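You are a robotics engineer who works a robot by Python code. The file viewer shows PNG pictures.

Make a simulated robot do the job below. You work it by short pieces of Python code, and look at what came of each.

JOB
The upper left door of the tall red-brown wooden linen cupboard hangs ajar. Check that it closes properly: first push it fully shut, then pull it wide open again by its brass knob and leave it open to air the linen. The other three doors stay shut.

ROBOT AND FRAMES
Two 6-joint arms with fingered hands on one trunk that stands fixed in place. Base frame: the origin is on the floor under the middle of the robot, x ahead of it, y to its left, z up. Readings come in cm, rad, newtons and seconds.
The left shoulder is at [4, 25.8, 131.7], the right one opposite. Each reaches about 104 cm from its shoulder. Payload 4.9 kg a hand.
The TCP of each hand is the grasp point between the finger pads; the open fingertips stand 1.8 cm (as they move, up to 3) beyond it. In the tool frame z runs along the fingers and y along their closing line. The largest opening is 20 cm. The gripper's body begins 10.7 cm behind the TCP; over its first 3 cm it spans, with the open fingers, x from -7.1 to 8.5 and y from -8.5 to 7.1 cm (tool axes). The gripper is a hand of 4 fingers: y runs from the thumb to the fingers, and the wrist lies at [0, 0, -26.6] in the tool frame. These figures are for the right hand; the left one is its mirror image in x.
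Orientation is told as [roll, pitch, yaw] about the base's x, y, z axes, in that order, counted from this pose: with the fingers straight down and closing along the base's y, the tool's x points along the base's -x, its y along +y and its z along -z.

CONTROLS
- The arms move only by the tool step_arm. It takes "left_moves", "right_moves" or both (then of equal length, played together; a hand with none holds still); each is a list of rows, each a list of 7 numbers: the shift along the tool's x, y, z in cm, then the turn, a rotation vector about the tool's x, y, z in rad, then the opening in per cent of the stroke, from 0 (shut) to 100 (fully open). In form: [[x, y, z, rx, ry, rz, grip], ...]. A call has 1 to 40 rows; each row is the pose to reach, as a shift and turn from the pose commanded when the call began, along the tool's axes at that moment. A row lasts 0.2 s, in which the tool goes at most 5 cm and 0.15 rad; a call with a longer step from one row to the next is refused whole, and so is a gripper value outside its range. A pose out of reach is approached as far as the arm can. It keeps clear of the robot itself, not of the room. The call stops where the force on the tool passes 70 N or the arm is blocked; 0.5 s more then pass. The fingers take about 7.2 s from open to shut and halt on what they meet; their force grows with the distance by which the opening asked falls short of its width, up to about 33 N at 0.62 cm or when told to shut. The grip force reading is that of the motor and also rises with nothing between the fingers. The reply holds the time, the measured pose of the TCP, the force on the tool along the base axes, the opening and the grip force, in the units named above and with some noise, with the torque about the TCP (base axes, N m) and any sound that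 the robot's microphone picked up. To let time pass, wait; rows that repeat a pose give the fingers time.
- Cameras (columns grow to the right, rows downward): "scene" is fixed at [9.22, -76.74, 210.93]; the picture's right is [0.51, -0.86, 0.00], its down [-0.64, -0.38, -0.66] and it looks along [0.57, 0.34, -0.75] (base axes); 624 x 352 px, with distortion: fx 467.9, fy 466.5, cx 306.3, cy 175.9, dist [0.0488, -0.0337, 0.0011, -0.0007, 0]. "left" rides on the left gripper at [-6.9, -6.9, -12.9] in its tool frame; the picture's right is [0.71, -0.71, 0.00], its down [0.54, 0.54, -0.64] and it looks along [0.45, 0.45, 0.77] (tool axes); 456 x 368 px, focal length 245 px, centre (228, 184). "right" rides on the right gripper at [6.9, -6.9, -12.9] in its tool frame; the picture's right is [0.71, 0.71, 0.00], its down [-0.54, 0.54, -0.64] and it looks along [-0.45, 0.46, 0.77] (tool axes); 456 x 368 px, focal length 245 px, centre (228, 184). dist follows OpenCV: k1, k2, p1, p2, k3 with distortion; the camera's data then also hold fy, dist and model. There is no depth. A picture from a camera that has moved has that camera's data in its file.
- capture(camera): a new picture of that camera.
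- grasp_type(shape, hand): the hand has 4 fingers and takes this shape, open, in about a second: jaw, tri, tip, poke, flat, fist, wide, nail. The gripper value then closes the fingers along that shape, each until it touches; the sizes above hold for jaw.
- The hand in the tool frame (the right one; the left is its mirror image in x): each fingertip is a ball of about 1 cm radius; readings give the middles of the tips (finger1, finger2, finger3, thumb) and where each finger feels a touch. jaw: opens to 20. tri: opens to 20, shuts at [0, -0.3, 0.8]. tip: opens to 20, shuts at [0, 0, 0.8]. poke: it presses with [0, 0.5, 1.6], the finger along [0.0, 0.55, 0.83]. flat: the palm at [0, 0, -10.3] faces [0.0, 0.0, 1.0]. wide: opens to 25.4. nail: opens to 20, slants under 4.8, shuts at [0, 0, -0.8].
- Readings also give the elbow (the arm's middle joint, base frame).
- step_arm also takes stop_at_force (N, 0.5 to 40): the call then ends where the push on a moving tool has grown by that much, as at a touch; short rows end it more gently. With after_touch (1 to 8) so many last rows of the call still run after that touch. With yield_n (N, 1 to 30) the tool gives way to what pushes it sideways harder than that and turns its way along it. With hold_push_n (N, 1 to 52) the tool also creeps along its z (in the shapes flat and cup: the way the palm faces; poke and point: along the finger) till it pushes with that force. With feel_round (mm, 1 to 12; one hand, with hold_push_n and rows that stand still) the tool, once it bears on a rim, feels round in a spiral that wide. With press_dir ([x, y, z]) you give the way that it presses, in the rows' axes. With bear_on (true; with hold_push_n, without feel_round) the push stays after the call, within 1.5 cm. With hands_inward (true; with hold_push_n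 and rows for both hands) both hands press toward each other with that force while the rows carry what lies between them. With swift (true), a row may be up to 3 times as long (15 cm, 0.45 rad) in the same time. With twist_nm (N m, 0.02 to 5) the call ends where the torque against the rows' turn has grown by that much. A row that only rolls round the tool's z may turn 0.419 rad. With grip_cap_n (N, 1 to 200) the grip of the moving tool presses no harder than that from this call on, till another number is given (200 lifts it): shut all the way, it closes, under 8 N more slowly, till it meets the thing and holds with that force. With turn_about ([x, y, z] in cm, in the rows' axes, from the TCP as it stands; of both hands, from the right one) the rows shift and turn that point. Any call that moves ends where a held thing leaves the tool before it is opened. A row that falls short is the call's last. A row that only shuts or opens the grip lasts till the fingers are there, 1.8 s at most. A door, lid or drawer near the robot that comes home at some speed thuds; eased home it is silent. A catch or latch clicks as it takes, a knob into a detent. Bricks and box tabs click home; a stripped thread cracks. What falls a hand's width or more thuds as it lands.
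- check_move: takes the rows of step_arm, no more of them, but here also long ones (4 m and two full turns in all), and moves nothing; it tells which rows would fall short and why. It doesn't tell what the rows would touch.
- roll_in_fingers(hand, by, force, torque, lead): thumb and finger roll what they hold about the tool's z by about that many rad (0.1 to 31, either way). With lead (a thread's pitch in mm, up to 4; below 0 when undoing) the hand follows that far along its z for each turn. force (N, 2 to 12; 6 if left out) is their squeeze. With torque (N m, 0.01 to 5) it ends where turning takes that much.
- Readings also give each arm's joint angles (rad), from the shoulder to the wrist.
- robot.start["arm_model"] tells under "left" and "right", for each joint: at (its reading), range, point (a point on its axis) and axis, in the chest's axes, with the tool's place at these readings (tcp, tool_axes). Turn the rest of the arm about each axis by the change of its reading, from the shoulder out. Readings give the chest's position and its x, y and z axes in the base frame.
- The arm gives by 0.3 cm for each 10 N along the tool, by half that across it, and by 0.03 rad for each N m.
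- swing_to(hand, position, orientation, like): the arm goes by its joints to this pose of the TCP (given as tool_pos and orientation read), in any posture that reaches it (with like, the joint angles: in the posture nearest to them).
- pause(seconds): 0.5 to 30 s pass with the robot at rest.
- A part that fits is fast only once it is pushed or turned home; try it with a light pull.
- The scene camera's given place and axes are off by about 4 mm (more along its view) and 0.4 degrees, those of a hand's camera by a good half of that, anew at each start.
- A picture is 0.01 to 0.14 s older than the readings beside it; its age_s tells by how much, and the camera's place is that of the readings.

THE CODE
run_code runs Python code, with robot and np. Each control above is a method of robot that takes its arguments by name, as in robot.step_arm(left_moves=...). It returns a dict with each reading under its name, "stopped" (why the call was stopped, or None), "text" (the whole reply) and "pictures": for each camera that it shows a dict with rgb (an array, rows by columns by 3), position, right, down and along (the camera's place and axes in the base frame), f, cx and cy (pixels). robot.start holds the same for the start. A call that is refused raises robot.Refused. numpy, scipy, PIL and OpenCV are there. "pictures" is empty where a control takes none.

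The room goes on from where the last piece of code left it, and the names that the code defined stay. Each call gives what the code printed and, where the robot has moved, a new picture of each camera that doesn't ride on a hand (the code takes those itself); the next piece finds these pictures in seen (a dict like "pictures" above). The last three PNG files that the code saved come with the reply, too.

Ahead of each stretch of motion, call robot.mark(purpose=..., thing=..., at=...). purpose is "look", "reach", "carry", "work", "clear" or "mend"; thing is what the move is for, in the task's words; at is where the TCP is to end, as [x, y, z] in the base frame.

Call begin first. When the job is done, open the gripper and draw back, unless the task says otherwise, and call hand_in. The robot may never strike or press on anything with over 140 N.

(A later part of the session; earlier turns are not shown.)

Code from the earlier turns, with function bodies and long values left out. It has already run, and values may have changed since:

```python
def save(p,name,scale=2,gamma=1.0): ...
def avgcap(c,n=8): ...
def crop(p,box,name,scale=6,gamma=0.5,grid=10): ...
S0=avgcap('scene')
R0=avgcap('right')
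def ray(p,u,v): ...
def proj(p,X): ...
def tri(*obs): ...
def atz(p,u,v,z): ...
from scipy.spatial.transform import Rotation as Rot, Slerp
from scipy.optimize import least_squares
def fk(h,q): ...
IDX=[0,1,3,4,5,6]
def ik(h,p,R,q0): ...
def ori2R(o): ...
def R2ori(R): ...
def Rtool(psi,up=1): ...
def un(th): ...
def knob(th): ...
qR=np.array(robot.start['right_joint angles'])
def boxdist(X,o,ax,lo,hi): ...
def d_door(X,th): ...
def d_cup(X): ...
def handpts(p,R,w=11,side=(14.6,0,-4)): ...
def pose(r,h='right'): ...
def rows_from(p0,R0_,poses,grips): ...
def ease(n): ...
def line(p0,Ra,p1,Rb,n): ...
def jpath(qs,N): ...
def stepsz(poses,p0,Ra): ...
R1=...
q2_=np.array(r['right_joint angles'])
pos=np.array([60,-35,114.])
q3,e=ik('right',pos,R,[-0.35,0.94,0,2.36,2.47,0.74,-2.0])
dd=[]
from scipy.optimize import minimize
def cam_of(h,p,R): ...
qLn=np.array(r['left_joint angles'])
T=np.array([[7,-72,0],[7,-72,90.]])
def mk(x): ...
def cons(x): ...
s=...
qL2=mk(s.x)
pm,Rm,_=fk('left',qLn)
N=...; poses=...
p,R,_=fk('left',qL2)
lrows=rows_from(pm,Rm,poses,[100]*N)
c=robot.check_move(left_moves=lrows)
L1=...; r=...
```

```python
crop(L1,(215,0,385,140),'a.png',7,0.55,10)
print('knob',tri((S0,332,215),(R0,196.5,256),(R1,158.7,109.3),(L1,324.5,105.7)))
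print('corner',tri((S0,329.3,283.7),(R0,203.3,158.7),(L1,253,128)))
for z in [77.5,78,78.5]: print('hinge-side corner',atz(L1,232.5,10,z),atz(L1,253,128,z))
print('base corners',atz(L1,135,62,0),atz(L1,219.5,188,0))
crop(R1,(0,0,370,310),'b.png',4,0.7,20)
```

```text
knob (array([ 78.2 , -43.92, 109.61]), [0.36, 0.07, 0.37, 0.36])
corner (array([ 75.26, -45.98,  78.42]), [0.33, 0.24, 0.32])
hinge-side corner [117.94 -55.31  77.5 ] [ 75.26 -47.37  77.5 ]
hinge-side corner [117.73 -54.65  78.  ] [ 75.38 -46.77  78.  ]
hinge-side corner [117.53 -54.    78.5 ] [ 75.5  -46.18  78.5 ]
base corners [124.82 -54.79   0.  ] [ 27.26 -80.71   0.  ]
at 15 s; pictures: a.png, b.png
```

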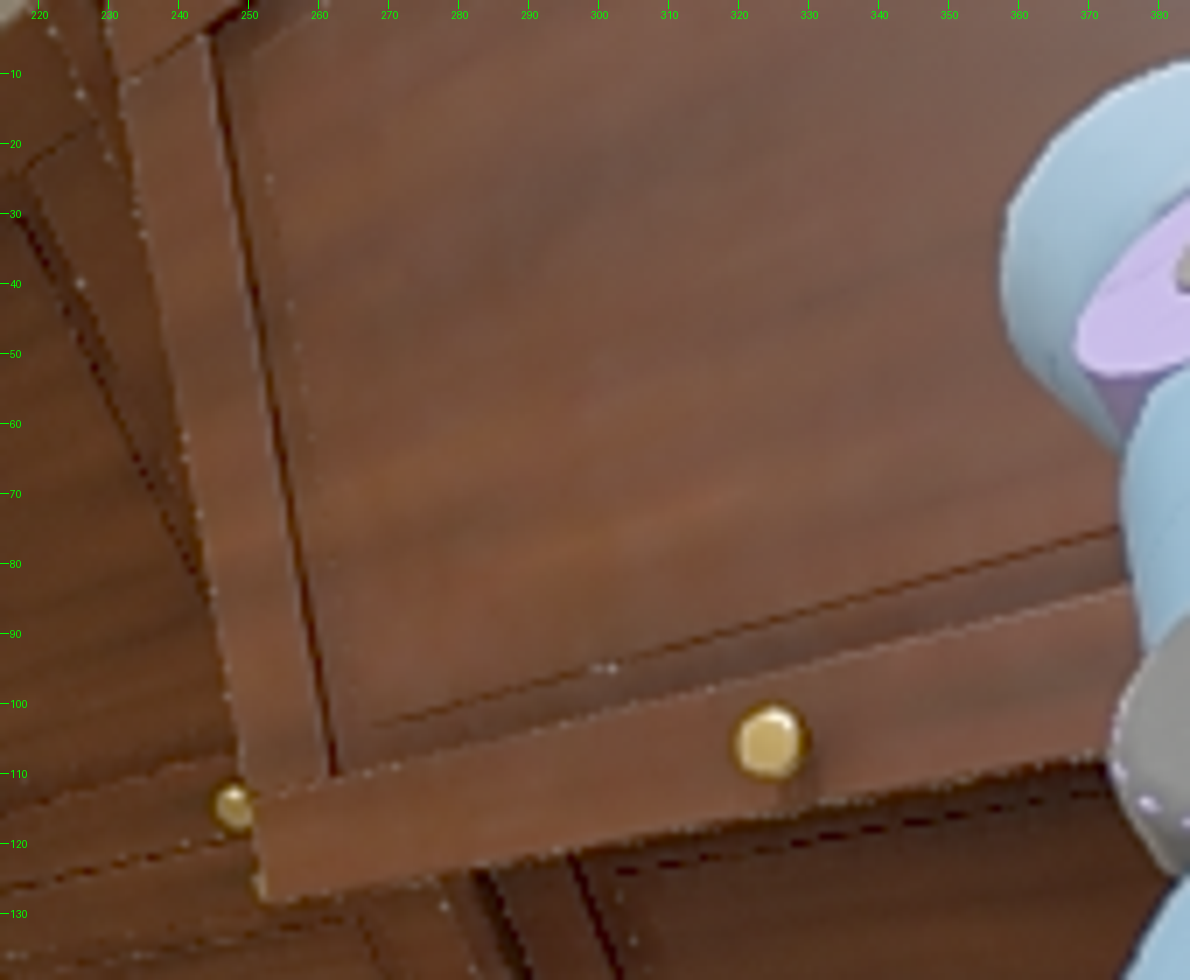

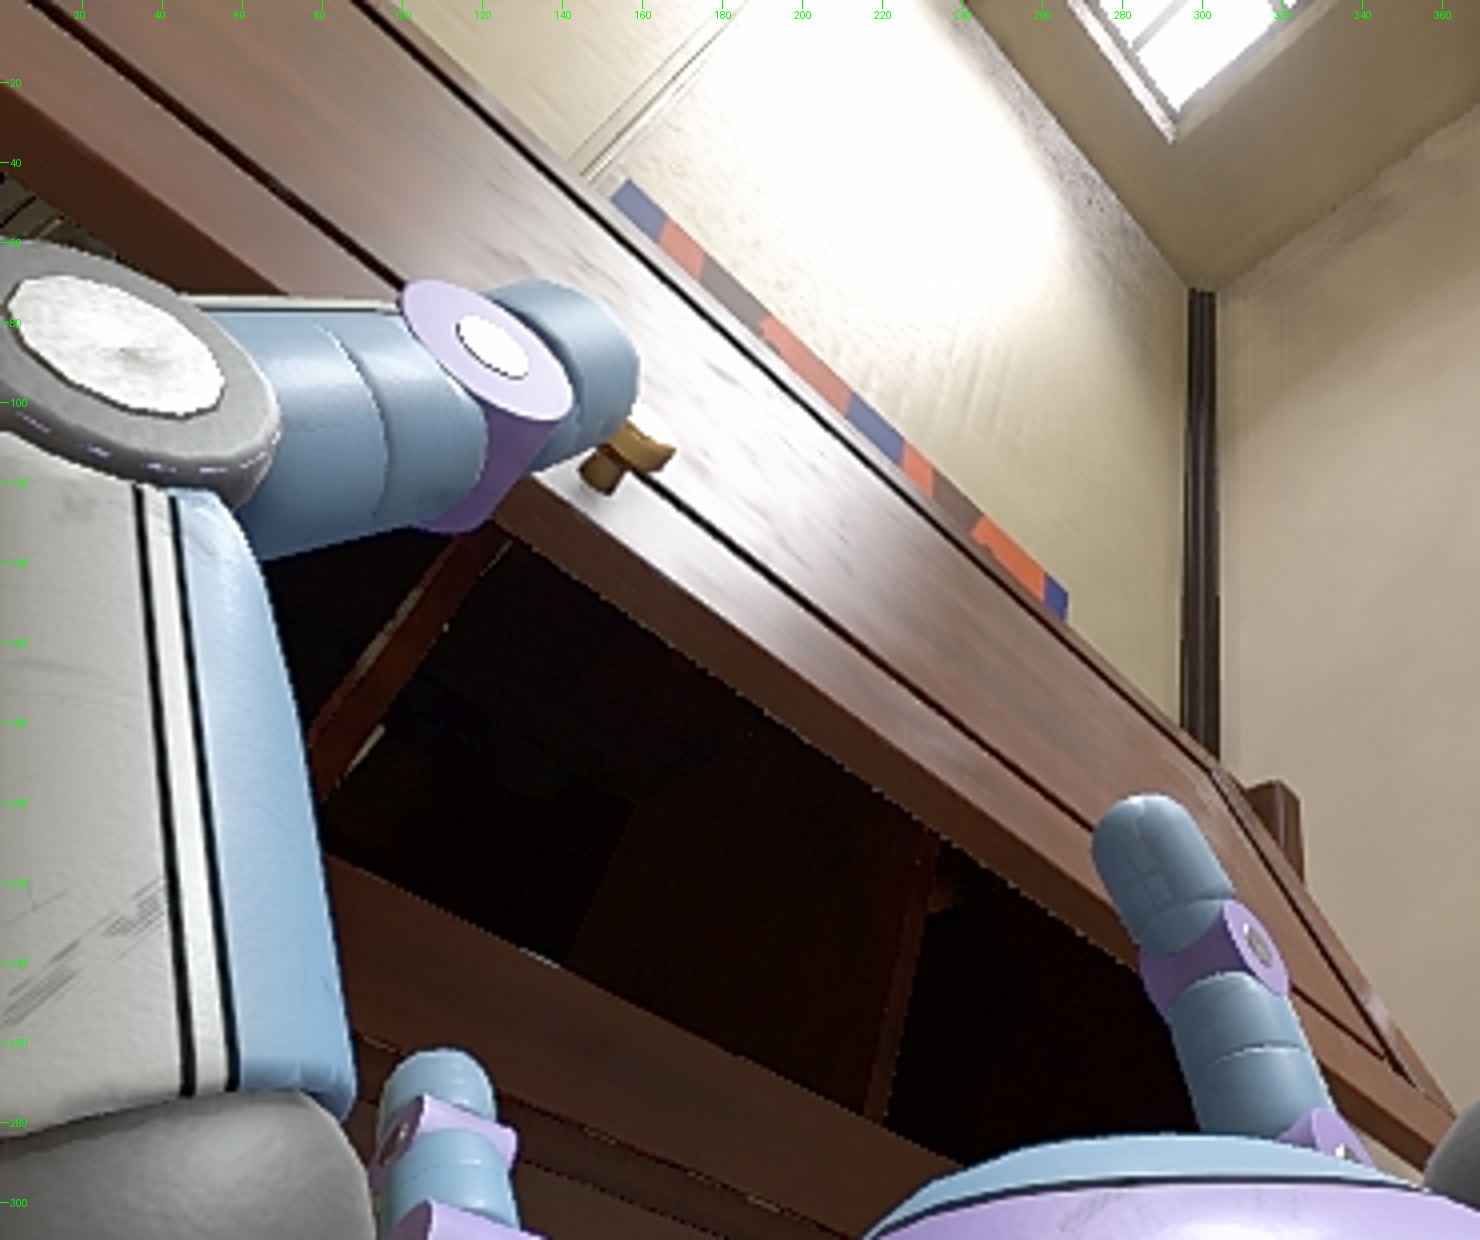

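```python
from scipy.interpolate import PchipInterpolator
qn=np.array(r['right_joint angles']);pm,Rm,_=fk('right',qn)
goal=np.array([76.3,-38.8,109.7]);qg,e=ik('right',goal,Rtool(-38,1),[0.2,-0.1,0,1.8,1.8,0.8,-2.5]);print(qg,e,fk('right',qg)[2][3])
def wrist_ik(q,R):
    def f(x):
        qq_=q.copy();qq_[4:]=x;return Rot.from_matrix(fk('right',qq_)[1]@R.T).as_rotvec()
    s=least_squares(f,q[4:]);o=q.copy();o[4:]=s.x;return o
def arm_for(q2v,wx,wz,q):
    def f(x):
        o=q.copy();o[0]=x[0];o[1]=q2v;o[3]=x[1];w=fk('right',o)[2][5];return [w[0]-wx,w[2]-wz]
    s=least_squares(f,[q[0],q[3]]);o=q.copy();o[0],o[3]=s.x;o[1]=q2v;return o
w0=fk('right',qn)[2][5];w1=fk('right',qg)[2][5]
N=28;Q=[];q=qn.copy()
for s in ease(N):
    q2v=qn[1]+(qg[1]-qn[1])*s
    q=arm_for(q2v,w0[0]+(w1[0]-w0[0])*s**3,w0[2]+(w1[2]-w0[2])*s,q)
    q=wrist_ik(q,Rtool(-38*s**5,1));Q.append(q)
    p,Rr,pts=fk('right',q);hp=handpts(p,Rr,5,(14.6,0,-1.4))
    print(q,p,'elb',pts[3],'door %.1f cup %.1f'%(d_door(hp,25.3).min(),d_cup(hp).min()))
poses=[fk('right',q)[:2] for q in Q];print(stepsz(poses,pm,Rm))
rows=rows_from(pm,Rm,poses,np.maximum(27,57-1.5*np.arange(1,N+1)))
print(robot.check_move(right_moves=rows)['text'])
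```

```text
[ 0.28 -0.09  0.    1.7   1.72  0.88 -2.42] 3.8884132536901996e-12 [ 17.55 -22.27  96.89]
[-0.74  2.2   0.    2.36  2.08  1.59 -1.1 ] [ 60.1  -35.06 113.93] elb [ 21.4  -55.89 145.76] door 15.9 cup 20.8
[-0.74  2.18  0.    2.35  2.07  1.57 -1.1 ] [ 60.1  -35.28 113.89] elb [ 20.82 -56.43 145.28] door 15.9 cup 20.5
[-0.73  2.14  0.    2.35  2.07  1.53 -1.11] [ 60.1  -35.64 113.81] elb [ 19.88 -57.26 144.48] door 16.0 cup 20.2
[-0.72  2.09  0.    2.35  2.06  1.49 -1.13] [ 60.1  -36.11 113.71] elb [ 18.6  -58.3  143.35] door 16.1 cup 19.7
[-0.7   2.02  0.    2.34  2.06  1.43 -1.14] [ 60.11 -36.66 113.59] elb [ 17.   -59.45 141.89] door 16.2 cup 19.2
[-0.68  1.94  0.    2.33  2.06  1.36 -1.16] [ 60.13 -37.27 113.45] elb [ 15.11 -60.61 140.07] door 16.3 cup 18.6
[-0.66  1.85  0.    2.32  2.06  1.28 -1.19] [ 60.18 -37.9  113.29] elb [ 13.   -61.66 137.87] door 16.0 cup 18.0
[-0.63  1.76  0.    2.31  2.07  1.2  -1.22] [ 60.27 -38.51 113.11] elb [ 10.75 -62.49 135.28] door 15.7 cup 17.4
[-0.59  1.65  0.    2.3   2.08  1.1  -1.26] [ 60.41 -39.08 112.91] elb [  8.46 -63.01 132.31] door 15.3 cup 16.8
[-0.55  1.54  0.    2.29  2.11  1.   -1.31] [ 60.64 -39.56 112.71] elb [  6.26 -63.11 128.97] door 14.9 cup 16.3
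[-0.51  1.42  0.    2.27  2.15  0.91 -1.39] [ 60.97 -39.92 112.5 ] elb [  4.3  -62.73 125.31] door 14.4 cup 15.9
[-0.46  1.3   0.    2.26  2.21  0.81 -1.48] [ 61.43 -40.15 112.28] elb [  2.7  -61.81 121.4 ] door 13.9 cup 15.5
[-0.4   1.18  0.    2.24  2.28  0.73 -1.6 ] [ 62.04 -40.26 112.05] elb [  1.57 -60.35 117.37] door 13.3 cup 15.3
[-0.34  1.06  0.    2.22  2.38  0.67 -1.76] [ 62.82 -40.25 111.83] elb [  0.99 -58.35 113.35] door 12.6 cup 15.2
[-0.29  0.94  0.    2.2   2.48  0.62 -1.94] [ 63.78 -40.17 111.6 ] elb [  0.98 -55.85 109.49] door 11.8 cup 15.1
[-0.23  0.81  0.    2.17  2.57  0.6  -2.12] [ 64.93 -40.04 111.37] elb [  1.53 -52.93 105.94] door 10.9 cup 15.0
[-0.17  0.69  0.    2.14  2.64  0.6  -2.3 ] [ 66.24 -39.92 111.15] elb [  2.58 -49.67 102.82] door 9.8 cup 15.0
[-0.11  0.58  0.    2.1   2.67  0.62 -2.44] [ 67.67 -39.82 110.94] elb [  4.03 -46.2  100.23] door 8.8 cup 14.9
[-0.05  0.47  0.    2.06  2.65  0.64 -2.55] [ 69.19 -39.76 110.73] elb [  5.76 -42.61  98.22] door 7.8 cup 14.9
[ 0.01  0.36  0.    2.02  2.59  0.66 -2.62] [ 70.71 -39.74 110.54] elb [  7.65 -39.05  96.8 ] door 6.9 cup 15.0
[ 0.06  0.27  0.    1.97  2.49  0.69 -2.64] [ 72.15 -39.74 110.36] elb [  9.57 -35.61  95.92] door 6.3 cup 15.1
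[ 0.11  0.18  0.    1.92  2.36  0.71 -2.63] [ 73.43 -39.73 110.2 ] elb [ 11.43 -32.4   95.52] door 6.0 cup 15.5
[ 0.16  0.1   0.    1.87  2.22  0.74 -2.6 ] [ 74.48 -39.67 110.06] elb [ 13.13 -29.52  95.5 ] door 6.0 cup 16.0
[ 0.2   0.03  0.    1.82  2.07  0.77 -2.55] [ 75.26 -39.53 109.93] elb [ 14.62 -27.04  95.73] door 6.2 cup 16.7
[ 0.23 -0.02  0.    1.77  1.93  0.81 -2.5 ] [ 75.79 -39.32 109.84] elb [ 15.85 -25.02  96.1 ] door 6.4 cup 17.5
[ 0.26 -0.06  0.    1.73  1.82  0.84 -2.46] [ 76.1  -39.08 109.76] elb [ 16.77 -23.52  96.49] door 6.7 cup 18.3
[ 0.28 -0.09  0.    1.71  1.75  0.87 -2.43] [ 76.26 -38.88 109.72] elb [ 17.35 -22.59  96.78] door 6.9 cup 18.8
[ 0.28 -0.09  0.    1.7   1.72  0.88 -2.42] [ 76.3 -38.8 109.7] elb [ 17.55 -22.27  96.89] door 6.9 cup 19.1
(np.float64(1.5324559959316293), 0.0732095573035571)
every row is in reach
right fingertips at the last pose, as now bent (base frame): [[84.1, -26.4, 109.7], [76.8, -39.2, 116.4], [66.1, -49.4, 109.8], [76.8, -39.3, 103.2]]
at 15 s; pictures: scene
```

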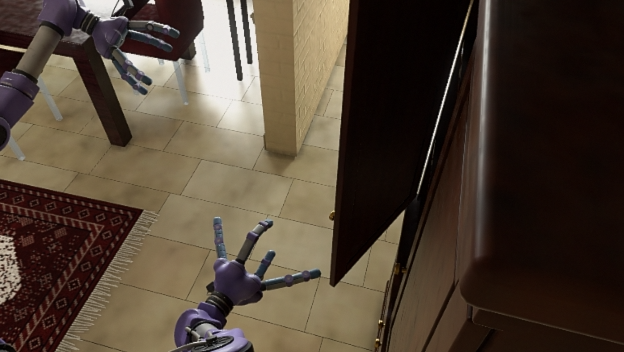

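```python
def brief(r):
    print('stopped',r['stopped'],'t',r['t']);
    for k in ['right_tool_pos','right_orientation','right_wrist_force','right_wrist_torque','right_gripper_width','right_gripper_force','right_fingertips','right_joint angles','right_elbow']: print(' ',k,r[k])
    for l in r['text'].split('\n'):
        if not l.startswith(('left','chest','t:')) and l.split(':')[0] not in ['right_tool_pos','right_orientation','right_wrist_force','right_wrist_torque','right_gripper_width','right_gripper_force','right_fingertips','right_joint angles','right_elbow','right_shape']: print(' *',l)
robot.mark(purpose='reach',thing='upper left door of the linen cupboard',at=goal.tolist())
r=robot.step_arm(right_moves=rows);brief(r)
R2=avgcap('right');L2=avgcap('left');S2=avgcap('scene');save(R2,'r.png',2,0.7);save(L2,'l.png',2,0.6)
```

```text
stopped stopped in row 28 (right hand): the arm was blocked; the commanded pose is now the measured one t 21.5
  right_tool_pos [68.57, -40.04, 110.9]
  right_orientation [1.562, -0.009, -1.69]
  right_wrist_force [0.0, 0.3, 0.0]
  right_wrist_torque [0.0, -0.02, 0.0]
  right_gripper_width 5.37
  right_gripper_force 0.0
  right_fingertips [[14.29, 0.04, -1.02], [0.01, 3.73, 0.71], [-14.57, 0.01, -1.29], [0.06, -3.72, 0.83]]
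  right_joint angles [-0.913, 2.58, 0.0, 2.08, 2.314, 1.662, -0.801]
  right_elbow [30.83, -45.77, 148.18]
 * right joints allow a turn about the tool's z of: [0.0, 0.0]
 * stops so far: 1
 * stopped in row 28 (right hand): the arm was blocked; the commanded pose is now the measured one
at 22 s; pictures: scene, r.png, l.png
```

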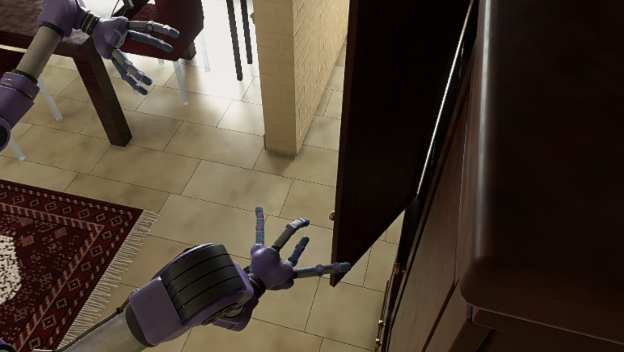

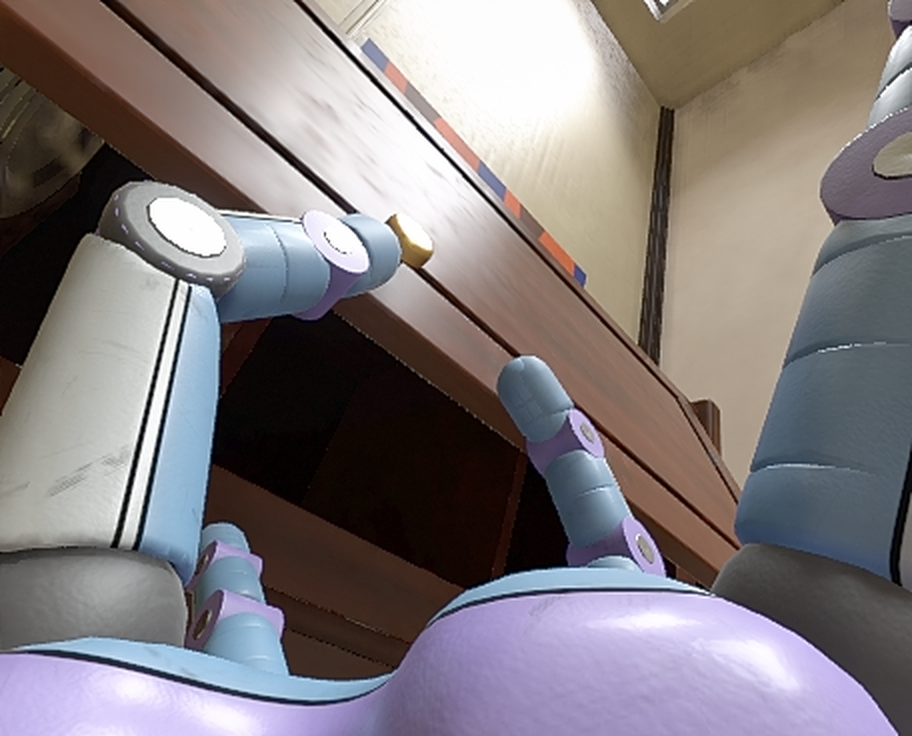

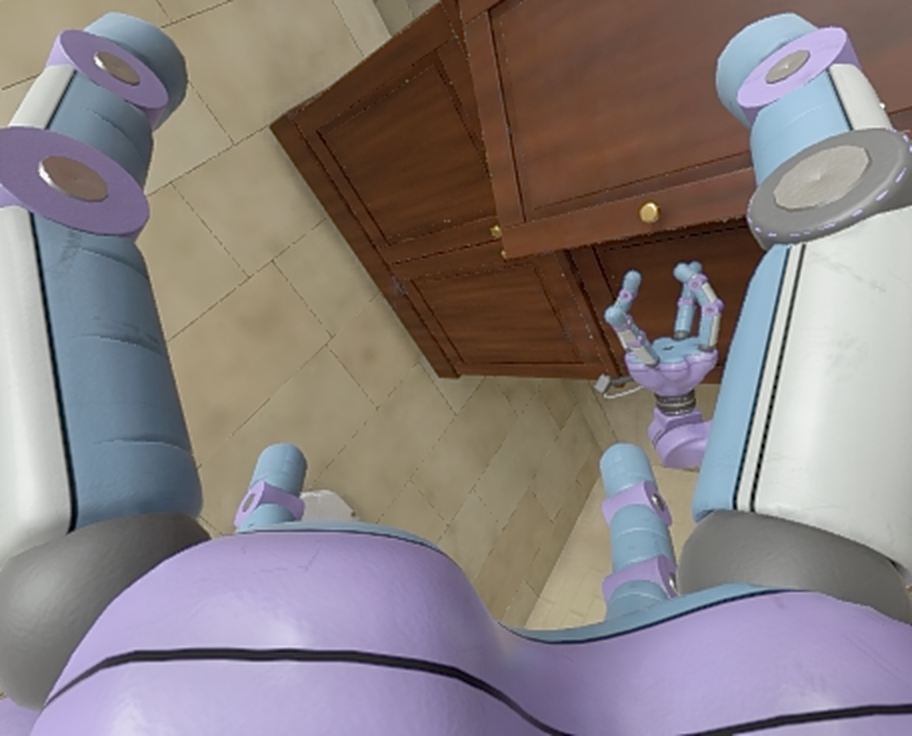

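```python
from scipy.optimize import brentq
qn=np.array(r['right_joint angles']);pm,Rm,pts=fk('right',qn);w0=pts[5];print(pm,w0)
def jac(q):
    p,R,_=fk('right',q);J=np.zeros((6,6))
    for k,i in enumerate(IDX):
        d=q.copy();d[i]+=1e-5;a,B,_=fk('right',d);J[:,k]=np.r_[(a-p)/100,Rot.from_matrix(B@R.T).as_rotvec()]/1e-5
    return p,R,J
def fold_y(x,z):
    q=arm_for(np.pi/2,x,z,np.array([-0.55,1.57,0,2.3,2.1,1,-1.3]));return fk('right',q)[2][5][1]
def Rt(psi,roll): return Rtool(psi,1)@Rot.from_rotvec([0,0,roll]).as_matrix()
def from_wrist(w,R): return (np.array(w)+26.57*R[:,2],R)
def dls_sim(q,poses,lam,its,wr,kpost=0,qhome=None):
    q=q.copy();out=[];pp,Rp,_=fk('right',q);W=np.diag([1,1,1,wr,wr,wr])
    for p,R in poses:
        for f in (0.5,1):
            pt=pp+(p-pp)*f;Rt_=Rp@Rot.from_rotvec(Rot.from_matrix(Rp.T@R).as_rotvec()*f).as_matrix()
            for it in range(its):
                a,B,J=jac(q);e=W@np.r_[(pt-a)/100,Rot.from_matrix(Rt_@B.T).as_rotvec()];J=W@J
                if np.linalg.norm(e)<2e-4:break
                Ji=J.T@np.linalg.inv(J@J.T+lam**2*np.eye(6));dq=Ji@e
                if kpost: dq+=kpost*(np.eye(6)-Ji@J)@(qhome-q)[IDX]
                q[IDX]+=dq*min(1,0.2/np.abs(dq).max())
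        pp,Rp=p,R;out.append(q[1])
    return np.array(out)
wA=np.array([35.0,fold_y(35,114)-0.3,114]);RA=Rt(24,-0.3);print(wA)
rv=Rot.from_matrix(Rm.T@RA).as_rotvec()
poses=[from_wrist(w0+(wA-w0)*s,Rm@Rot.from_rotvec(rv*s).as_matrix()) for s in ease(10)]
for x,z,m,psi,roll in [(35,113.6,-0.3,20,-0.23),(35,113.1,-0.15,14,-0.14),(35.2,112.6,0.25,8,-0.05),(35.6,112.1,1.0,2,0.03),(36.2,111.7,2.2,-2,0.08),(36.8,111.5,3.2,-4,0.1)]:
    poses.append(from_wrist([x,fold_y(x,z)+m,z],Rt(psi,roll)))
print(stepsz(poses,pm,Rm))
for p,R in poses:
    hp=handpts(p,R,3.7,(14.6,0,-1.4));print(p,'door %.1f cup %.1f'%(d_door(hp,25.3).min(),d_cup(hp).min()))
for lam,its,wr,kp in [(0.05,1,1,0),(0.02,5,0.3,0),(0.01,20,0.3,0),(0.03,30,1,0),(0.01,20,0.3,0.02)]:
    print(lam,its,wr,kp,dls_sim(qn,poses,lam,its,wr,kp,qR))
rows=rows_from(pm,Rm,poses,[27]*len(poses))
print(robot.check_move(right_moves=rows+rows_from(pm,Rm,[(np.array([71,-39.7,110.5]),Rtool(-13,1)),(goal,Rtool(-38,1))],[27,27]))['text'])
```

```text
[ 68.59 -40.05 110.86] [ 42.21 -36.88 111.07]
[ 35.   -40.02 114.  ]
(np.float64(3.091980578250367), 0.13805369446992577)
[ 68.43 -39.74 111.01] door 8.3 cup 14.7
[ 67.97 -38.9  111.38] door 9.2 cup 15.4
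[ 67.22 -37.66 111.9 ] door 9.8 cup 16.5
[ 66.17 -36.14 112.45] door 9.2 cup 17.9
[ 64.87 -34.49 112.96] door 9.0 cup 19.7
[ 63.41 -32.87 113.38] door 9.3 cup 21.5
[ 61.92 -31.42 113.68] door 10.0 cup 23.3
[ 60.59 -30.25 113.87] door 10.8 cup 24.9
[ 59.63 -29.49 113.97] door 11.4 cup 26.0
[ 59.27 -29.21 114.  ] door 11.7 cup 26.4
[ 59.97 -31.21 113.6 ] door 11.3 cup 24.0
[ 60.78 -34.08 113.1 ] door 11.6 cup 20.9
[ 61.51 -37.04 112.6 ] door 12.9 cup 17.9
[ 62.15 -40.   112.1 ] door 13.3 cup 15.3
[ 62.75 -41.85 111.7 ] door 11.9 cup 13.8
[ 63.31 -42.87 111.5 ] door 11.1 cup 12.8
0.05 1 1 0 [2.57 2.54 2.49 2.42 2.33 2.23 2.12 2.01 1.9  1.82 1.76 1.71 1.67 1.66 1.68 1.76]
0.02 5 0.3 0 [2.57 2.54 2.48 2.41 2.31 2.2  2.06 1.89 1.7  1.59 1.57 1.56 1.52 1.3  1.17 1.11]
0.01 20 0.3 0 [2.57 2.54 2.48 2.41 2.31 2.2  2.06 1.89 1.68 1.57 1.57 1.57 1.44 1.3  1.17 1.1 ]
0.03 30 1 0 [2.57 2.54 2.48 2.41 2.31 2.2  2.06 1.9  1.68 1.57 1.57 1.57 1.45 1.3  1.17 1.11]
0.01 20 0.3 0.02 [2.57 2.54 2.48 2.41 2.31 2.2  2.06 1.89 1.7  1.61 1.61 1.64 1.72 1.85 1.97 2.04]
right hand would fall short: row 11 (row 11: the arm can't take that pose from this posture; short by 0.9 cm and 0.035 rad; another posture of the arm reaches the last pose)
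right fingertips at the last pose, as now bent (base frame): [[84.2, -26.9, 109.7], [76.8, -39.3, 113.4], [66.2, -49.5, 109.7], [76.8, -39.3, 106.0]]
at 22 s; pictures: scene
```

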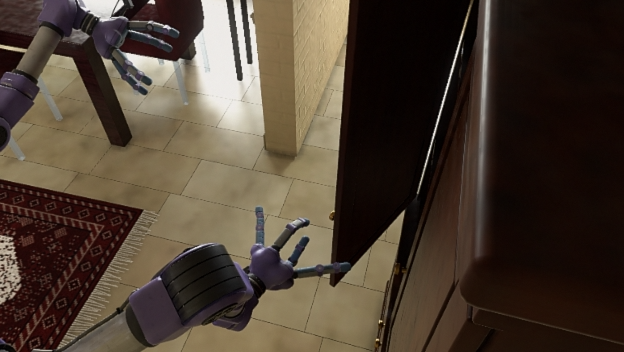

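```python
for psi,roll in [(30,-0.4),(15,0),(0,0.3),(-10,0.5)]:
    q=arm_for(np.pi/2,35,113,np.array([-0.55,1.57,0,2.3,2.1,1,-1.3]));q=wrist_ik(q,Rt(psi,roll))
    p,R,J=jac(q);w=fk('right',q)[2][5];Ji=np.linalg.pinv(J,rcond=5e-3)
    g=[(Ji@np.r_[np.cross(a,p-w)/100,a])[1] for a in np.eye(3)]
    print(psi,roll,q,'dq2 per rad about x,y,z',np.array(g),'per 10cm down',(Ji@np.r_[0,0,-0.1,0,0,0])[1].round(2),np.linalg.svd(J)[1])
```

```text
30 -0.4 [-0.54  1.57  0.    2.26  1.62  0.55 -1.04] dq2 per rad about x,y,z [-0.31  0.46  0.1 ] per 10cm down -0.15 [1.82 1.38 1.24 0.26 0.11 0.  ]
15 0 [-0.54  1.57  0.    2.26  1.96  0.74 -1.03] dq2 per rad about x,y,z [-0.41  0.63 -0.1 ] per 10cm down -0.2 [1.81 1.38 1.26 0.25 0.15 0.  ]
0 0.3 [-0.54  1.57  0.    2.26  2.12  0.99 -0.97] dq2 per rad about x,y,z [-0.29  0.56  0.06] per 10cm down -0.18 [1.79 1.37 1.3  0.23 0.19 0.  ]
-10 0.5 [-0.54  1.57  0.    2.26  2.17  1.17 -0.9 ] dq2 per rad about x,y,z [-0.24  0.47  0.12] per 10cm down -0.15 [1.78 1.35 1.34 0.23 0.21 0.  ]
at 22 s; pictures: none, as the robot has not moved
```

```python
ax=np.array([0.5,-0.866,0])
def Rb(b,psi=5): return Rot.from_rotvec(ax*b).as_matrix()@Rtool(psi,1)
def wfold(phi,rad,m):
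    x=4.08+rad*np.cos(phi);z=131.66+rad*np.sin(phi);return np.array([x,fold_y(x,z)+m,z])
wA=wfold(-0.36,35.6,0.25);RA=Rb(-0.45);print(wA)
rv=Rot.from_matrix(Rm.T@RA).as_rotvec()
poses=[from_wrist(w0+(wA-w0)*s,Rm@Rot.from_rotvec(rv*s).as_matrix()) for s in ease(8)]
for phi,rad,m,b in [(-0.37,35.6,0.0,-0.40),(-0.40,35.6,-0.12,-0.30),(-0.44,35.6,-0.15,-0.165),(-0.48,35.6,-0.1,-0.03),(-0.52,35.7,0.15,0.105),(-0.56,36.0,0.9,0.23),(-0.58,36.6,2.2,0.32),(-0.585,37.2,3.4,0.35)]:
    poses.append(from_wrist(wfold(phi,rad,m),Rb(b)))
print(stepsz(poses,pm,Rm))
for p,R in poses:
    hp=handpts(p,R,3.7,(14.6,0,-1.4));print(p,'door %.1f cup %.1f'%(d_door(hp,25.3).min(),d_cup(hp).min()))
for lam,its,wr,kp in [(0.05,1,1,0),(0.02,5,0.3,0),(0.01,20,0.3,0),(0.03,30,1,0),(0.01,20,0.3,0.02),(0.03,10,0.3,0.01)]:
    print(lam,its,wr,kp,dls_sim(qn,poses,lam,its,wr,kp,qR))
rows=rows_from(pm,Rm,poses,[27]*len(poses))
print(robot.check_move(right_moves=rows+rows_from(pm,Rm,[(np.array([71,-39.7,110.5]),Rtool(-13,1)),(goal,Rtool(-38,1))],[27,27]))['text'])
```

```text
[ 37.4  -39.46 119.12]
(np.float64(2.0698507695656096), 0.13499702996732935)
[ 68.4  -39.93 110.78] door 8.2 cup 14.6
[ 67.86 -39.64 110.53] door 8.7 cup 14.9
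[ 66.98 -39.27 110.17] door 9.5 cup 15.2
[ 65.82 -38.91 109.75] door 10.5 cup 15.7
[ 64.48 -38.63 109.33] door 11.7 cup 16.2
[ 63.18 -38.45 108.97] door 12.5 cup 16.6
[ 62.18 -38.36 108.73] door 12.9 cup 16.9
[ 61.79 -38.34 108.65] door 13.1 cup 17.0
[ 62.09 -38.34 109.41] door 13.0 cup 16.8
[ 62.41 -38.05 110.68] door 12.8 cup 17.0
[ 62.47 -37.7  112.54] door 12.9 cup 17.2
[ 62.12 -37.5  114.5 ] door 13.2 cup 17.5
[ 61.42 -37.45 116.45] door 13.8 cup 17.7
[ 60.5  -37.37 118.03] door 14.5 cup 18.1
[ 60.1  -37.25 119.18] door 14.7 cup 18.4
[ 60.3  -37.1  119.38] door 14.4 cup 18.5
0.05 1 1 0 [2.56 2.52 2.45 2.35 2.23 2.12 2.01 1.94 1.84 1.71 1.56 1.41 1.28 1.19 1.12 1.06]
0.02 5 0.3 0 [2.56 2.51 2.44 2.33 2.19 2.03 1.85 1.75 1.66 1.54 1.48 1.48 1.44 1.29 1.13 1.03]
0.01 20 0.3 0 [2.56 2.51 2.43 2.33 2.19 2.03 1.85 1.74 1.63 1.57 1.57 1.57 1.47 1.29 1.13 1.03]
0.03 30 1 0 [2.56 2.51 2.44 2.33 2.19 2.03 1.85 1.74 1.63 1.55 1.54 1.54 1.47 1.29 1.13 1.03]
0.01 20 0.3 0.02 [2.56 2.51 2.43 2.33 2.19 2.03 1.86 1.77 1.71 1.68 1.66 1.66 1.7  1.85 2.01 2.11]
0.03 10 0.3 0.01 [2.56 2.51 2.43 2.33 2.19 2.04 1.9  1.83 1.79 1.76 1.74 1.73 1.75 1.87 2.01 2.11]
every row is in reach
right fingertips at the last pose, as now bent (base frame): [[84.2, -26.9, 109.7], [76.8, -39.3, 113.4], [66.2, -49.5, 109.7], [76.8, -39.3, 106.0]]
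at 22 s; pictures: scene
```

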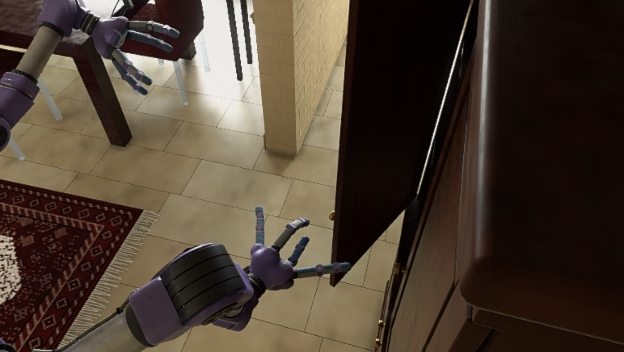

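```python
robot.mark(purpose='mend',thing='right elbow down, to reach the upper left door',at=poses[-1][0].tolist())
r=robot.step_arm(right_moves=rows);brief(r)
```

```text
stopped None t 24.0
  right_tool_pos [62.2, -38.24, 109.88]
  right_orientation [1.246, -0.143, -1.461]
  right_wrist_force [0.0, -0.7, 0.6]
  right_wrist_torque [-0.04, -0.01, 0.04]
  right_gripper_width 5.37
  right_gripper_force 0.1
  right_fingertips [[14.29, 0.04, -1.02], [0.01, 3.73, 0.71], [-14.57, 0.01, -1.29], [0.06, -3.72, 0.83]]
  right_joint angles [-0.421, 1.658, 0.0, 2.279, 2.772, 0.773, -1.728]
  right_elbow [8.3, -63.13, 133.41]
 * right hand out of reach, approached as far as the arm can: row 10 (row 10: the arm can't take that pose from this posture; short by 0.7 cm and 0.052 rad)
 * right joints allow a turn about the tool's z of: [4.887, -1.396]
 * stops so far: 1
at 24 s; pictures: scene
```

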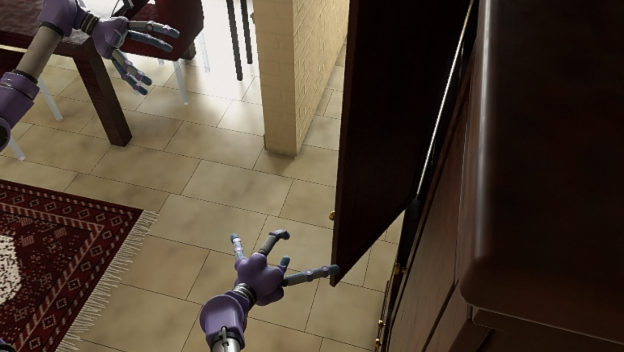

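```python
qn=np.array(r['right_joint angles']);pm,Rm,pts=fk('right',qn);w0=pts[5];print(pm,w0,w0[1]-fold_y(w0[0],w0[2]))
p,R,J=jac(qn);U,Sg,Vt=np.linalg.svd(J);print(Sg.round(4).tolist(),'null',Vt[-1]/Vt[-1][1]);nrm=U[:3,-1]/np.linalg.norm(U[:3,-1]);nrm*=np.sign(nrm[1]);print('inward normal',nrm)
Ji=np.linalg.pinv(J,rcond=2e-2);g=np.array([(Ji@np.r_[np.cross(a,p-w0)/100,a])[1] for a in np.eye(3)]);print(g,g@Rm[:,2])
for d in [0.02,0.05,0.08,0.12,0.16,0.2,0.3,0.5]:
    print(d,robot.check_move(right_moves=rows_from(pm,Rm,[(pm-d*nrm,Rm)],[27]))['text'].split('\n')[0])
```

```text
[ 62.24 -38.12 109.81] [ 37.08 -39.68 118.2 ] 0.08048148244318298
[1.8187, 1.432, 1.1982, 0.2265, 0.2083, 0.0055] null [-0.39  1.   -0.02 -0.74  0.21  1.45]
inward normal [ 0.74  0.58 -0.33]
[-0.45  0.75 -0.02] -0.37725178397204534
0.02 every row is in reach
0.05 every row is in reach
0.08 every row is in reach
0.12 every row is in reach
0.16 every row is in reach
0.2 every row is in reach
0.3 every row is in reach
0.5 right hand would fall short: row 1 (row 1: joint 4 at its end (1 is at the shoulder); short by 0.5 cm and 0.0 rad; no clear posture reaches the last pose from here; it does with the tool turned by [-0.035, 0.262, -0.035] rad about the base axes)
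at 24 s; pictures: scene
```

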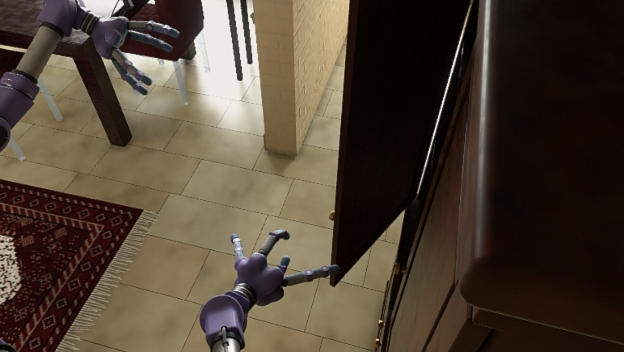

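```python
import time
phi0=np.arctan2(w0[2]-131.66,w0[0]-4.08);rad0=np.hypot(w0[2]-131.66,w0[0]-4.08);m0=w0[1]-fold_y(w0[0],w0[2]);yf=w0[1]-m0
def wf(dphi,d):
    return np.array([4.08+rad0*np.cos(phi0+dphi),yf+d/0.58,131.66+rad0*np.sin(phi0+dphi)])
def mkpath(ds,rate):
    return [from_wrist(wf(-0.3*rate*(i+1),d),Rot.from_rotvec(ax*rate*(i+1)).as_matrix()@Rm) for i,d in enumerate(ds)]
def subdiv(poses,k):
    out=[];pp,Rp=pm,Rm
    for p,R in poses:
        for j in range(1,k+1): out.append((pp+(p-pp)*j/k,Rp@Rot.from_rotvec(Rot.from_matrix(Rp.T@R).as_rotvec()*j/k).as_matrix()))
        pp,Rp=p,R
    return out
probe=[(np.array([66,-40,112.]),Rtool(-3,1)),(np.array([71,-39.7,110.5]),Rtool(-13,1)),(np.array([73.4,-39.7,110.2]),Rtool(-20,1))]
t0=time.time()
for rate in [0.07,0.14]:
  for d in [0.06,0.03,0.0,-0.03,-0.06,-0.1]:
    res=[]
    for k in [1,2,4]:
        ps=subdiv(mkpath([d,d,0.15,0.5],rate),k)+probe
        tx=robot.check_move(right_moves=rows_from(pm,Rm,ps,[27]*len(ps)))['text'].split('\n')[0]
        res.append('OK' if 'every' in tx else tx[29:75]+'/%d'%len(ps))
    print(rate,d,res,round(time.time()-t0))
```

```text
0.07 0.06 ['OK', 'OK', 'OK'] 1
0.07 0.03 ['OK', 'OK', 'OK'] 1
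0.07 0.0 ['OK', 'OK', 'OK'] 2
0.07 -0.03 ['OK', 'OK', 'OK'] 2
0.07 -0.06 ['OK', 'OK', 'OK'] 3
0.07 -0.1 ["row 1 (row 1: the arm can't take that pose fro/7", "row 3 (row 3: the arm can't take that pose fro/11", 'OK'] 4
0.14 0.06 ['OK', 'OK', 'OK'] 4
0.14 0.03 ['OK', 'OK', 'OK'] 5
0.14 0.0 ['OK', 'OK', 'OK'] 5
0.14 -0.03 ['OK', "row 3 (row 3: the arm can't take that pose fro/11", 'OK'] 6
0.14 -0.06 ["row 2, 3, 4 (row 2: the arm can't take that po/7", "row 3 (row 3: the arm can't take that pose fro/11", 'OK'] 7
0.14 -0.1 ["row 1, 2, 3, 4 (row 1: the arm can't take that/7", "row 2, 3, 4 (row 2: the arm can't take that po/11", "row 3 (row 3: the arm can't take that pose fro/19"] 7
at 24 s; pictures: scene
```

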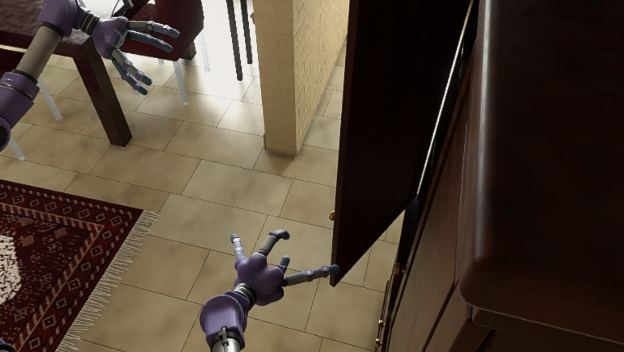

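```python
def chk(ps):
    tx=robot.check_move(right_moves=rows_from(pm,Rm,ps,[27]*len(ps)))['text'].split('\n')[0]
    return 'OK' if 'every' in tx else tx[29:90]+'/%d'%len(ps)
print(chk(probe))
for rate in [0.0,0.07,0.14]:
  for d in [1.0,0.5,0.3,0.2,0.15,0.1,0.03]:
    print(rate,d,[chk(subdiv(mkpath([d,d,d+0.15,d+0.5],rate),k)+probe) for k in [1,2,4]])
```

```text
OK
0.0 1.0 ['row 6, 7 (row 6: joint 2 at its end (1 is at the shoulder); s/7', 'row 10, 11 (row 10: joint 2 at its end (1 is at the shoulder)/11', 'row 18, 19 (row 18: joint 2 at its end (1 is at the shoulder)/19']
0.0 0.5 ['row 6, 7 (row 6: joint 2 at its end (1 is at the shoulder); s/7', 'row 10, 11 (row 10: joint 2 at its end (1 is at the shoulder)/11', 'row 18, 19 (row 18: joint 2 at its end (1 is at the shoulder)/19']
0.0 0.3 ['row 6, 7 (row 6: joint 2 at its end (1 is at the shoulder); s/7', 'row 10, 11 (row 10: joint 2 at its end (1 is at the shoulder)/11', 'row 18, 19 (row 18: joint 2 at its end (1 is at the shoulder)/19']
0.0 0.2 ['row 6, 7 (row 6: joint 2 at its end (1 is at the shoulder); s/7', 'row 10, 11 (row 10: joint 2 at its end (1 is at the shoulder)/11', 'row 18, 19 (row 18: joint 2 at its end (1 is at the shoulder)/19']
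0.0 0.15 ['row 6, 7 (row 6: joint 2 at its end (1 is at the shoulder); s/7', 'row 10, 11 (row 10: joint 2 at its end (1 is at the shoulder)/11', 'row 18, 19 (row 18: joint 2 at its end (1 is at the shoulder)/19']
0.0 0.1 ['row 6, 7 (row 6: joint 2 at its end (1 is at the shoulder); s/7', 'row 10, 11 (row 10: joint 2 at its end (1 is at the shoulder)/11', 'row 18, 19 (row 18: joint 2 at its end (1 is at the shoulder)/19']
0.0 0.03 ['row 6, 7 (row 6: joint 2 at its end (1 is at the shoulder); s/7', 'row 10, 11 (row 10: joint 2 at its end (1 is at the shoulder)/11', 'row 18, 19 (row 18: joint 2 at its end (1 is at the shoulder)/19']
0.07 1.0 ['row 6, 7 (row 6: joint 2 at its end (1 is at the shoulder); s/7', 'row 10, 11 (row 10: joint 2 at its end (1 is at the shoulder)/11', 'row 18, 19 (row 18: joint 2 at its end (1 is at the shoulder)/19']
0.07 0.5 ['OK', 'OK', 'OK']
0.07 0.3 ['OK', 'OK', 'OK']
0.07 0.2 ['OK', 'OK', 'OK']
0.07 0.15 ['OK', 'OK', 'OK']
0.07 0.1 ['OK', 'OK', 'OK']
0.07 0.03 ['OK', 'OK', 'OK']
0.14 1.0 ['OK', 'OK', 'OK']
0.14 0.5 ['OK', 'OK', 'OK']
0.14 0.3 ['OK', 'OK', 'OK']
0.14 0.2 ['OK', 'OK', 'OK']
0.14 0.15 ['OK', 'OK', 'OK']
0.14 0.1 ['OK', 'OK', 'OK']
0.14 0.03 ['OK', 'OK', 'OK']
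at 24 s; pictures: scene
```

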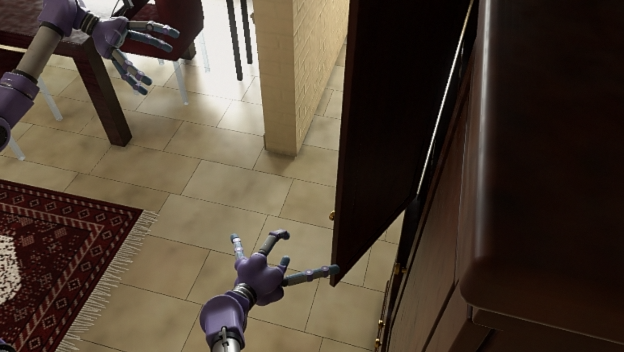

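```python
ps=[from_wrist(wf(-0.3*b,d),Rot.from_rotvec(ax*b).as_matrix()@Rm) for b,d in [(0.135,0.06),(0.27,0.18),(0.38,0.55),(0.42,1.1)]]
print(stepsz(ps,pm,Rm),[chk(subdiv(ps,k)+probe) for k in [1,2,4]],ps[-1][0])
robot.mark(purpose='mend',thing='right elbow down, to reach the upper left door',at=ps[-1][0].tolist())
r=robot.step_arm(right_moves=rows_from(pm,Rm,ps,[27]*4));brief(r)
```

```text
(np.float64(1.972486685944824), 0.13499702991906046) ['OK', 'OK', 'OK'] [ 61.55 -35.57 115.7 ]
stopped None t 25.4
  right_tool_pos [61.52, -35.59, 115.99]
  right_orientation [1.639, 0.028, -1.484]
  right_wrist_force [-0.5, 0.3, -0.1]
  right_wrist_torque [-0.02, -0.02, -0.03]
  right_gripper_width 5.37
  right_gripper_force 0.1
  right_fingertips [[14.29, 0.04, -1.02], [0.01, 3.73, 0.71], [-14.57, 0.01, -1.29], [0.06, -3.72, 0.83]]
  right_joint angles [-0.351, 1.122, 0.0, 2.3, 2.313, 0.649, -1.632]
  right_elbow [1.47, -59.51, 115.41]
 * right joints allow a turn about the tool's z of: [4.538, -1.396]
 * stops so far: 1
at 25 s; pictures: scene
```

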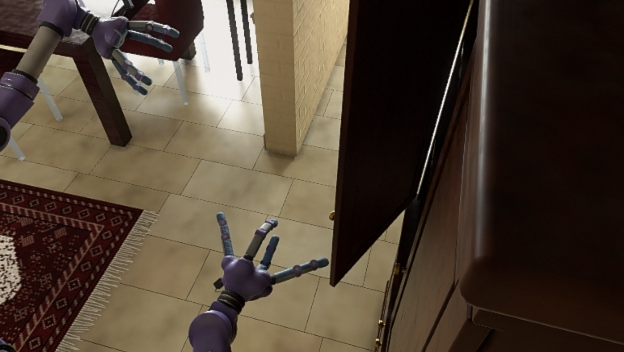

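```python
qn=np.array(r['right_joint angles']);pm,Rm=pose(r)
def follow(q,poses):
    Q=[]
    for p,R in poses:
        q,e=ik('right',p,R,q);Q.append(np.r_[q,e])
    return np.array(Q)
N=18;Rg=Rtool(-38,1);rv=Rot.from_matrix(Rm.T@Rg).as_rotvec()
poses=[(pm+(goal-pm)*s,Rm@Rot.from_rotvec(rv*s**1.5).as_matrix()) for s in ease(N)]
Q=follow(qn,poses);print(Q[::2]);print(stepsz(poses,pm,Rm),min(d_door(handpts(p,R,3.7,(14.6,0,-1.4)),25.3).min() for p,R in poses))
c=chk(poses);print(c)
if c=='OK' and Q[:,6].min()>-2.93 and Q[:,4].max()<2.82:
    robot.mark(purpose='reach',thing='upper left door of the linen cupboard',at=goal.tolist())
    r=robot.step_arm(right_moves=rows_from(pm,Rm,poses,[27]*N));brief(r)
    R3=avgcap('right');L3=avgcap('left');S3=avgcap('scene');save(R3,'r.png',2,0.7);save(L3,'l.png',2,0.6)
```

```text
[[-0.35  1.11  0.    2.29  2.32  0.64 -1.64  0.  ]
 [-0.29  0.98  0.    2.27  2.44  0.58 -1.82  0.  ]
 [-0.21  0.78  0.    2.23  2.62  0.55 -2.15  0.  ]
 [-0.12  0.56  0.    2.17  2.7   0.59 -2.45  0.  ]
 [-0.03  0.34  0.    2.1   2.61  0.65 -2.63  0.  ]
 [ 0.06  0.15  0.    2.01  2.39  0.69 -2.66  0.  ]
 [ 0.15  0.02  0.    1.9   2.11  0.75 -2.58  0.  ]
 [ 0.23 -0.06  0.    1.78  1.88  0.81 -2.49  0.  ]
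 [ 0.27 -0.09  0.    1.71  1.74  0.87 -2.43  0.  ]]
(np.float64(1.3594136217680612), 0.07265804402497117) 6.940049334210828
OK
stopped None t 29.4
  right_tool_pos [76.32, -38.4, 109.68]
  right_orientation [1.566, -0.001, -2.227]
  right_wrist_force [0.0, -0.5, -0.3]
  right_wrist_torque [0.0, -0.01, 0.02]
  right_gripper_width 5.37
  right_gripper_force 0.1
  right_fingertips [[14.29, 0.04, -1.02], [0.01, 3.73, 0.71], [-14.57, 0.01, -1.29], [0.06, -3.72, 0.83]]
  right_joint angles [0.281, -0.099, 0.0, 1.698, 1.731, 0.871, -2.429]
  right_elbow [17.89, -22.29, 96.64]
 * right joints allow a turn about the tool's z of: [5.411, -0.524]
 * stops so far: 1
at 29 s; pictures: scene, r.png, l.png
```

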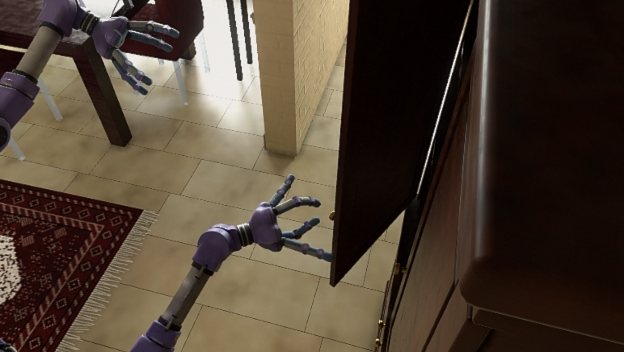

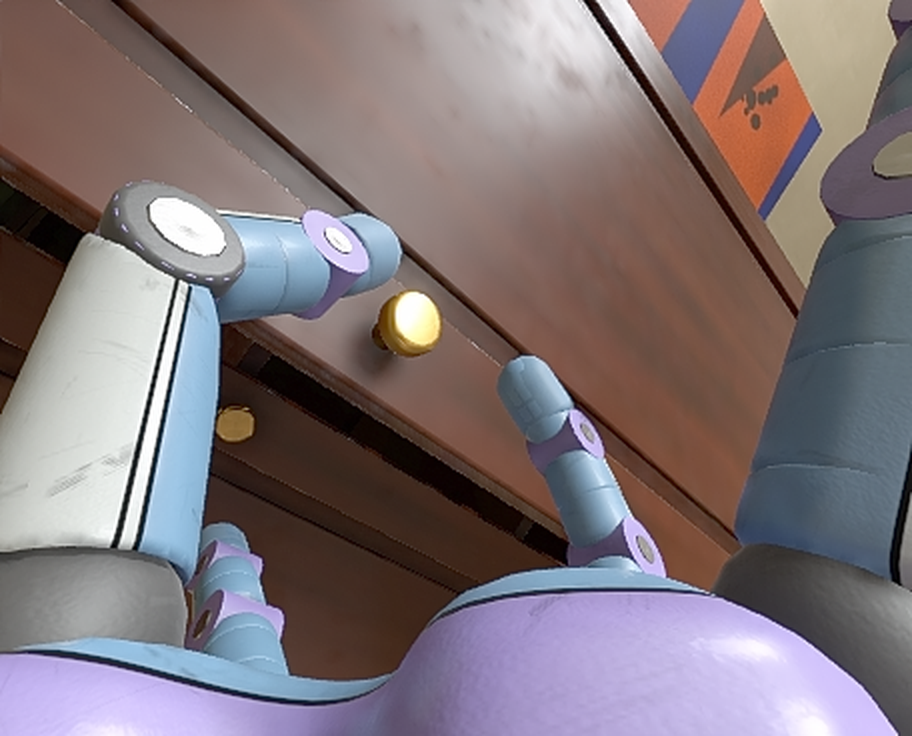

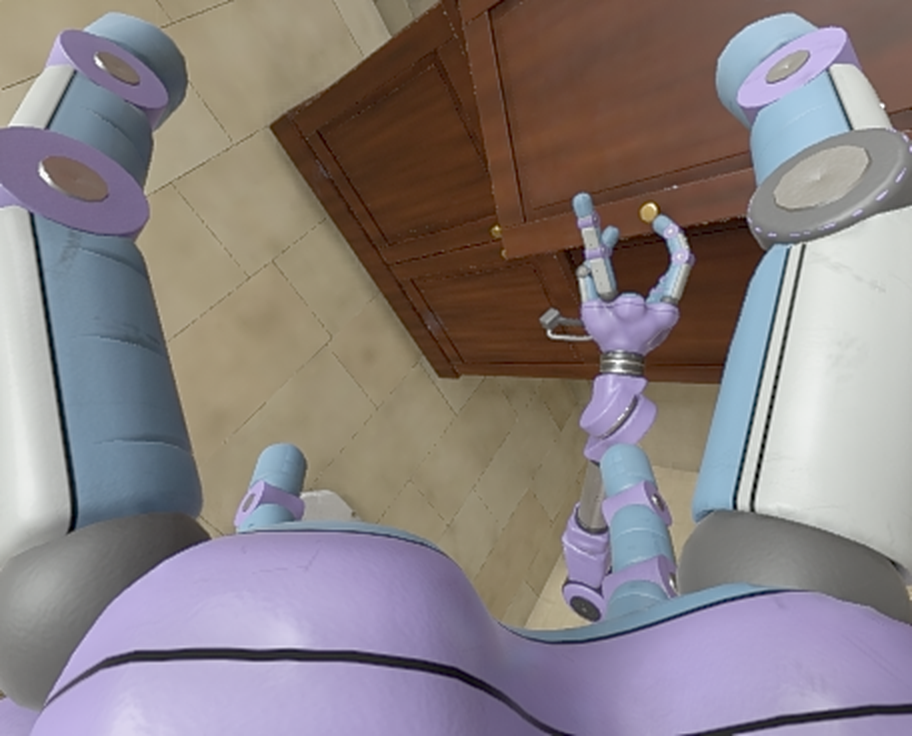

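```python
crop(R3,(175,130,235,190),'a.png',14,0.7,5)
crop(R2,(175,95,235,155),'b.png',14,0.7,5)
crop(R3,(95,190,145,235),'c.png',14,0.6,5)
print(tri((R1,158.7,109.3),(R2,203.5,121),(R3,204.7,161.5)))
print(tri((R0,87,213.5),(R3,117.5,211.5)),tri((R0,87,213.5),(R3,117.5,211.5),(S0,396.5,268.5)))
p,R=pose(r);print(proj(R3,p+np.array(r['right_fingertips'])@R.T))
```

```text
(array([ 78.25, -44.05, 109.93]), [0.09, 0.05, 0.1])
(array([ 71.87, -65.24, 109.84]), [0.02, 0.02]) (array([ 71.74, -65.34, 109.78]), [0.16, 0.18, 0.31])
[[513.61 -28.96]
 [265.72 196.02]
 [113.74 274.73]
 [188.89 131.01]]
at 29 s; pictures: a.png, b.png, c.png
```

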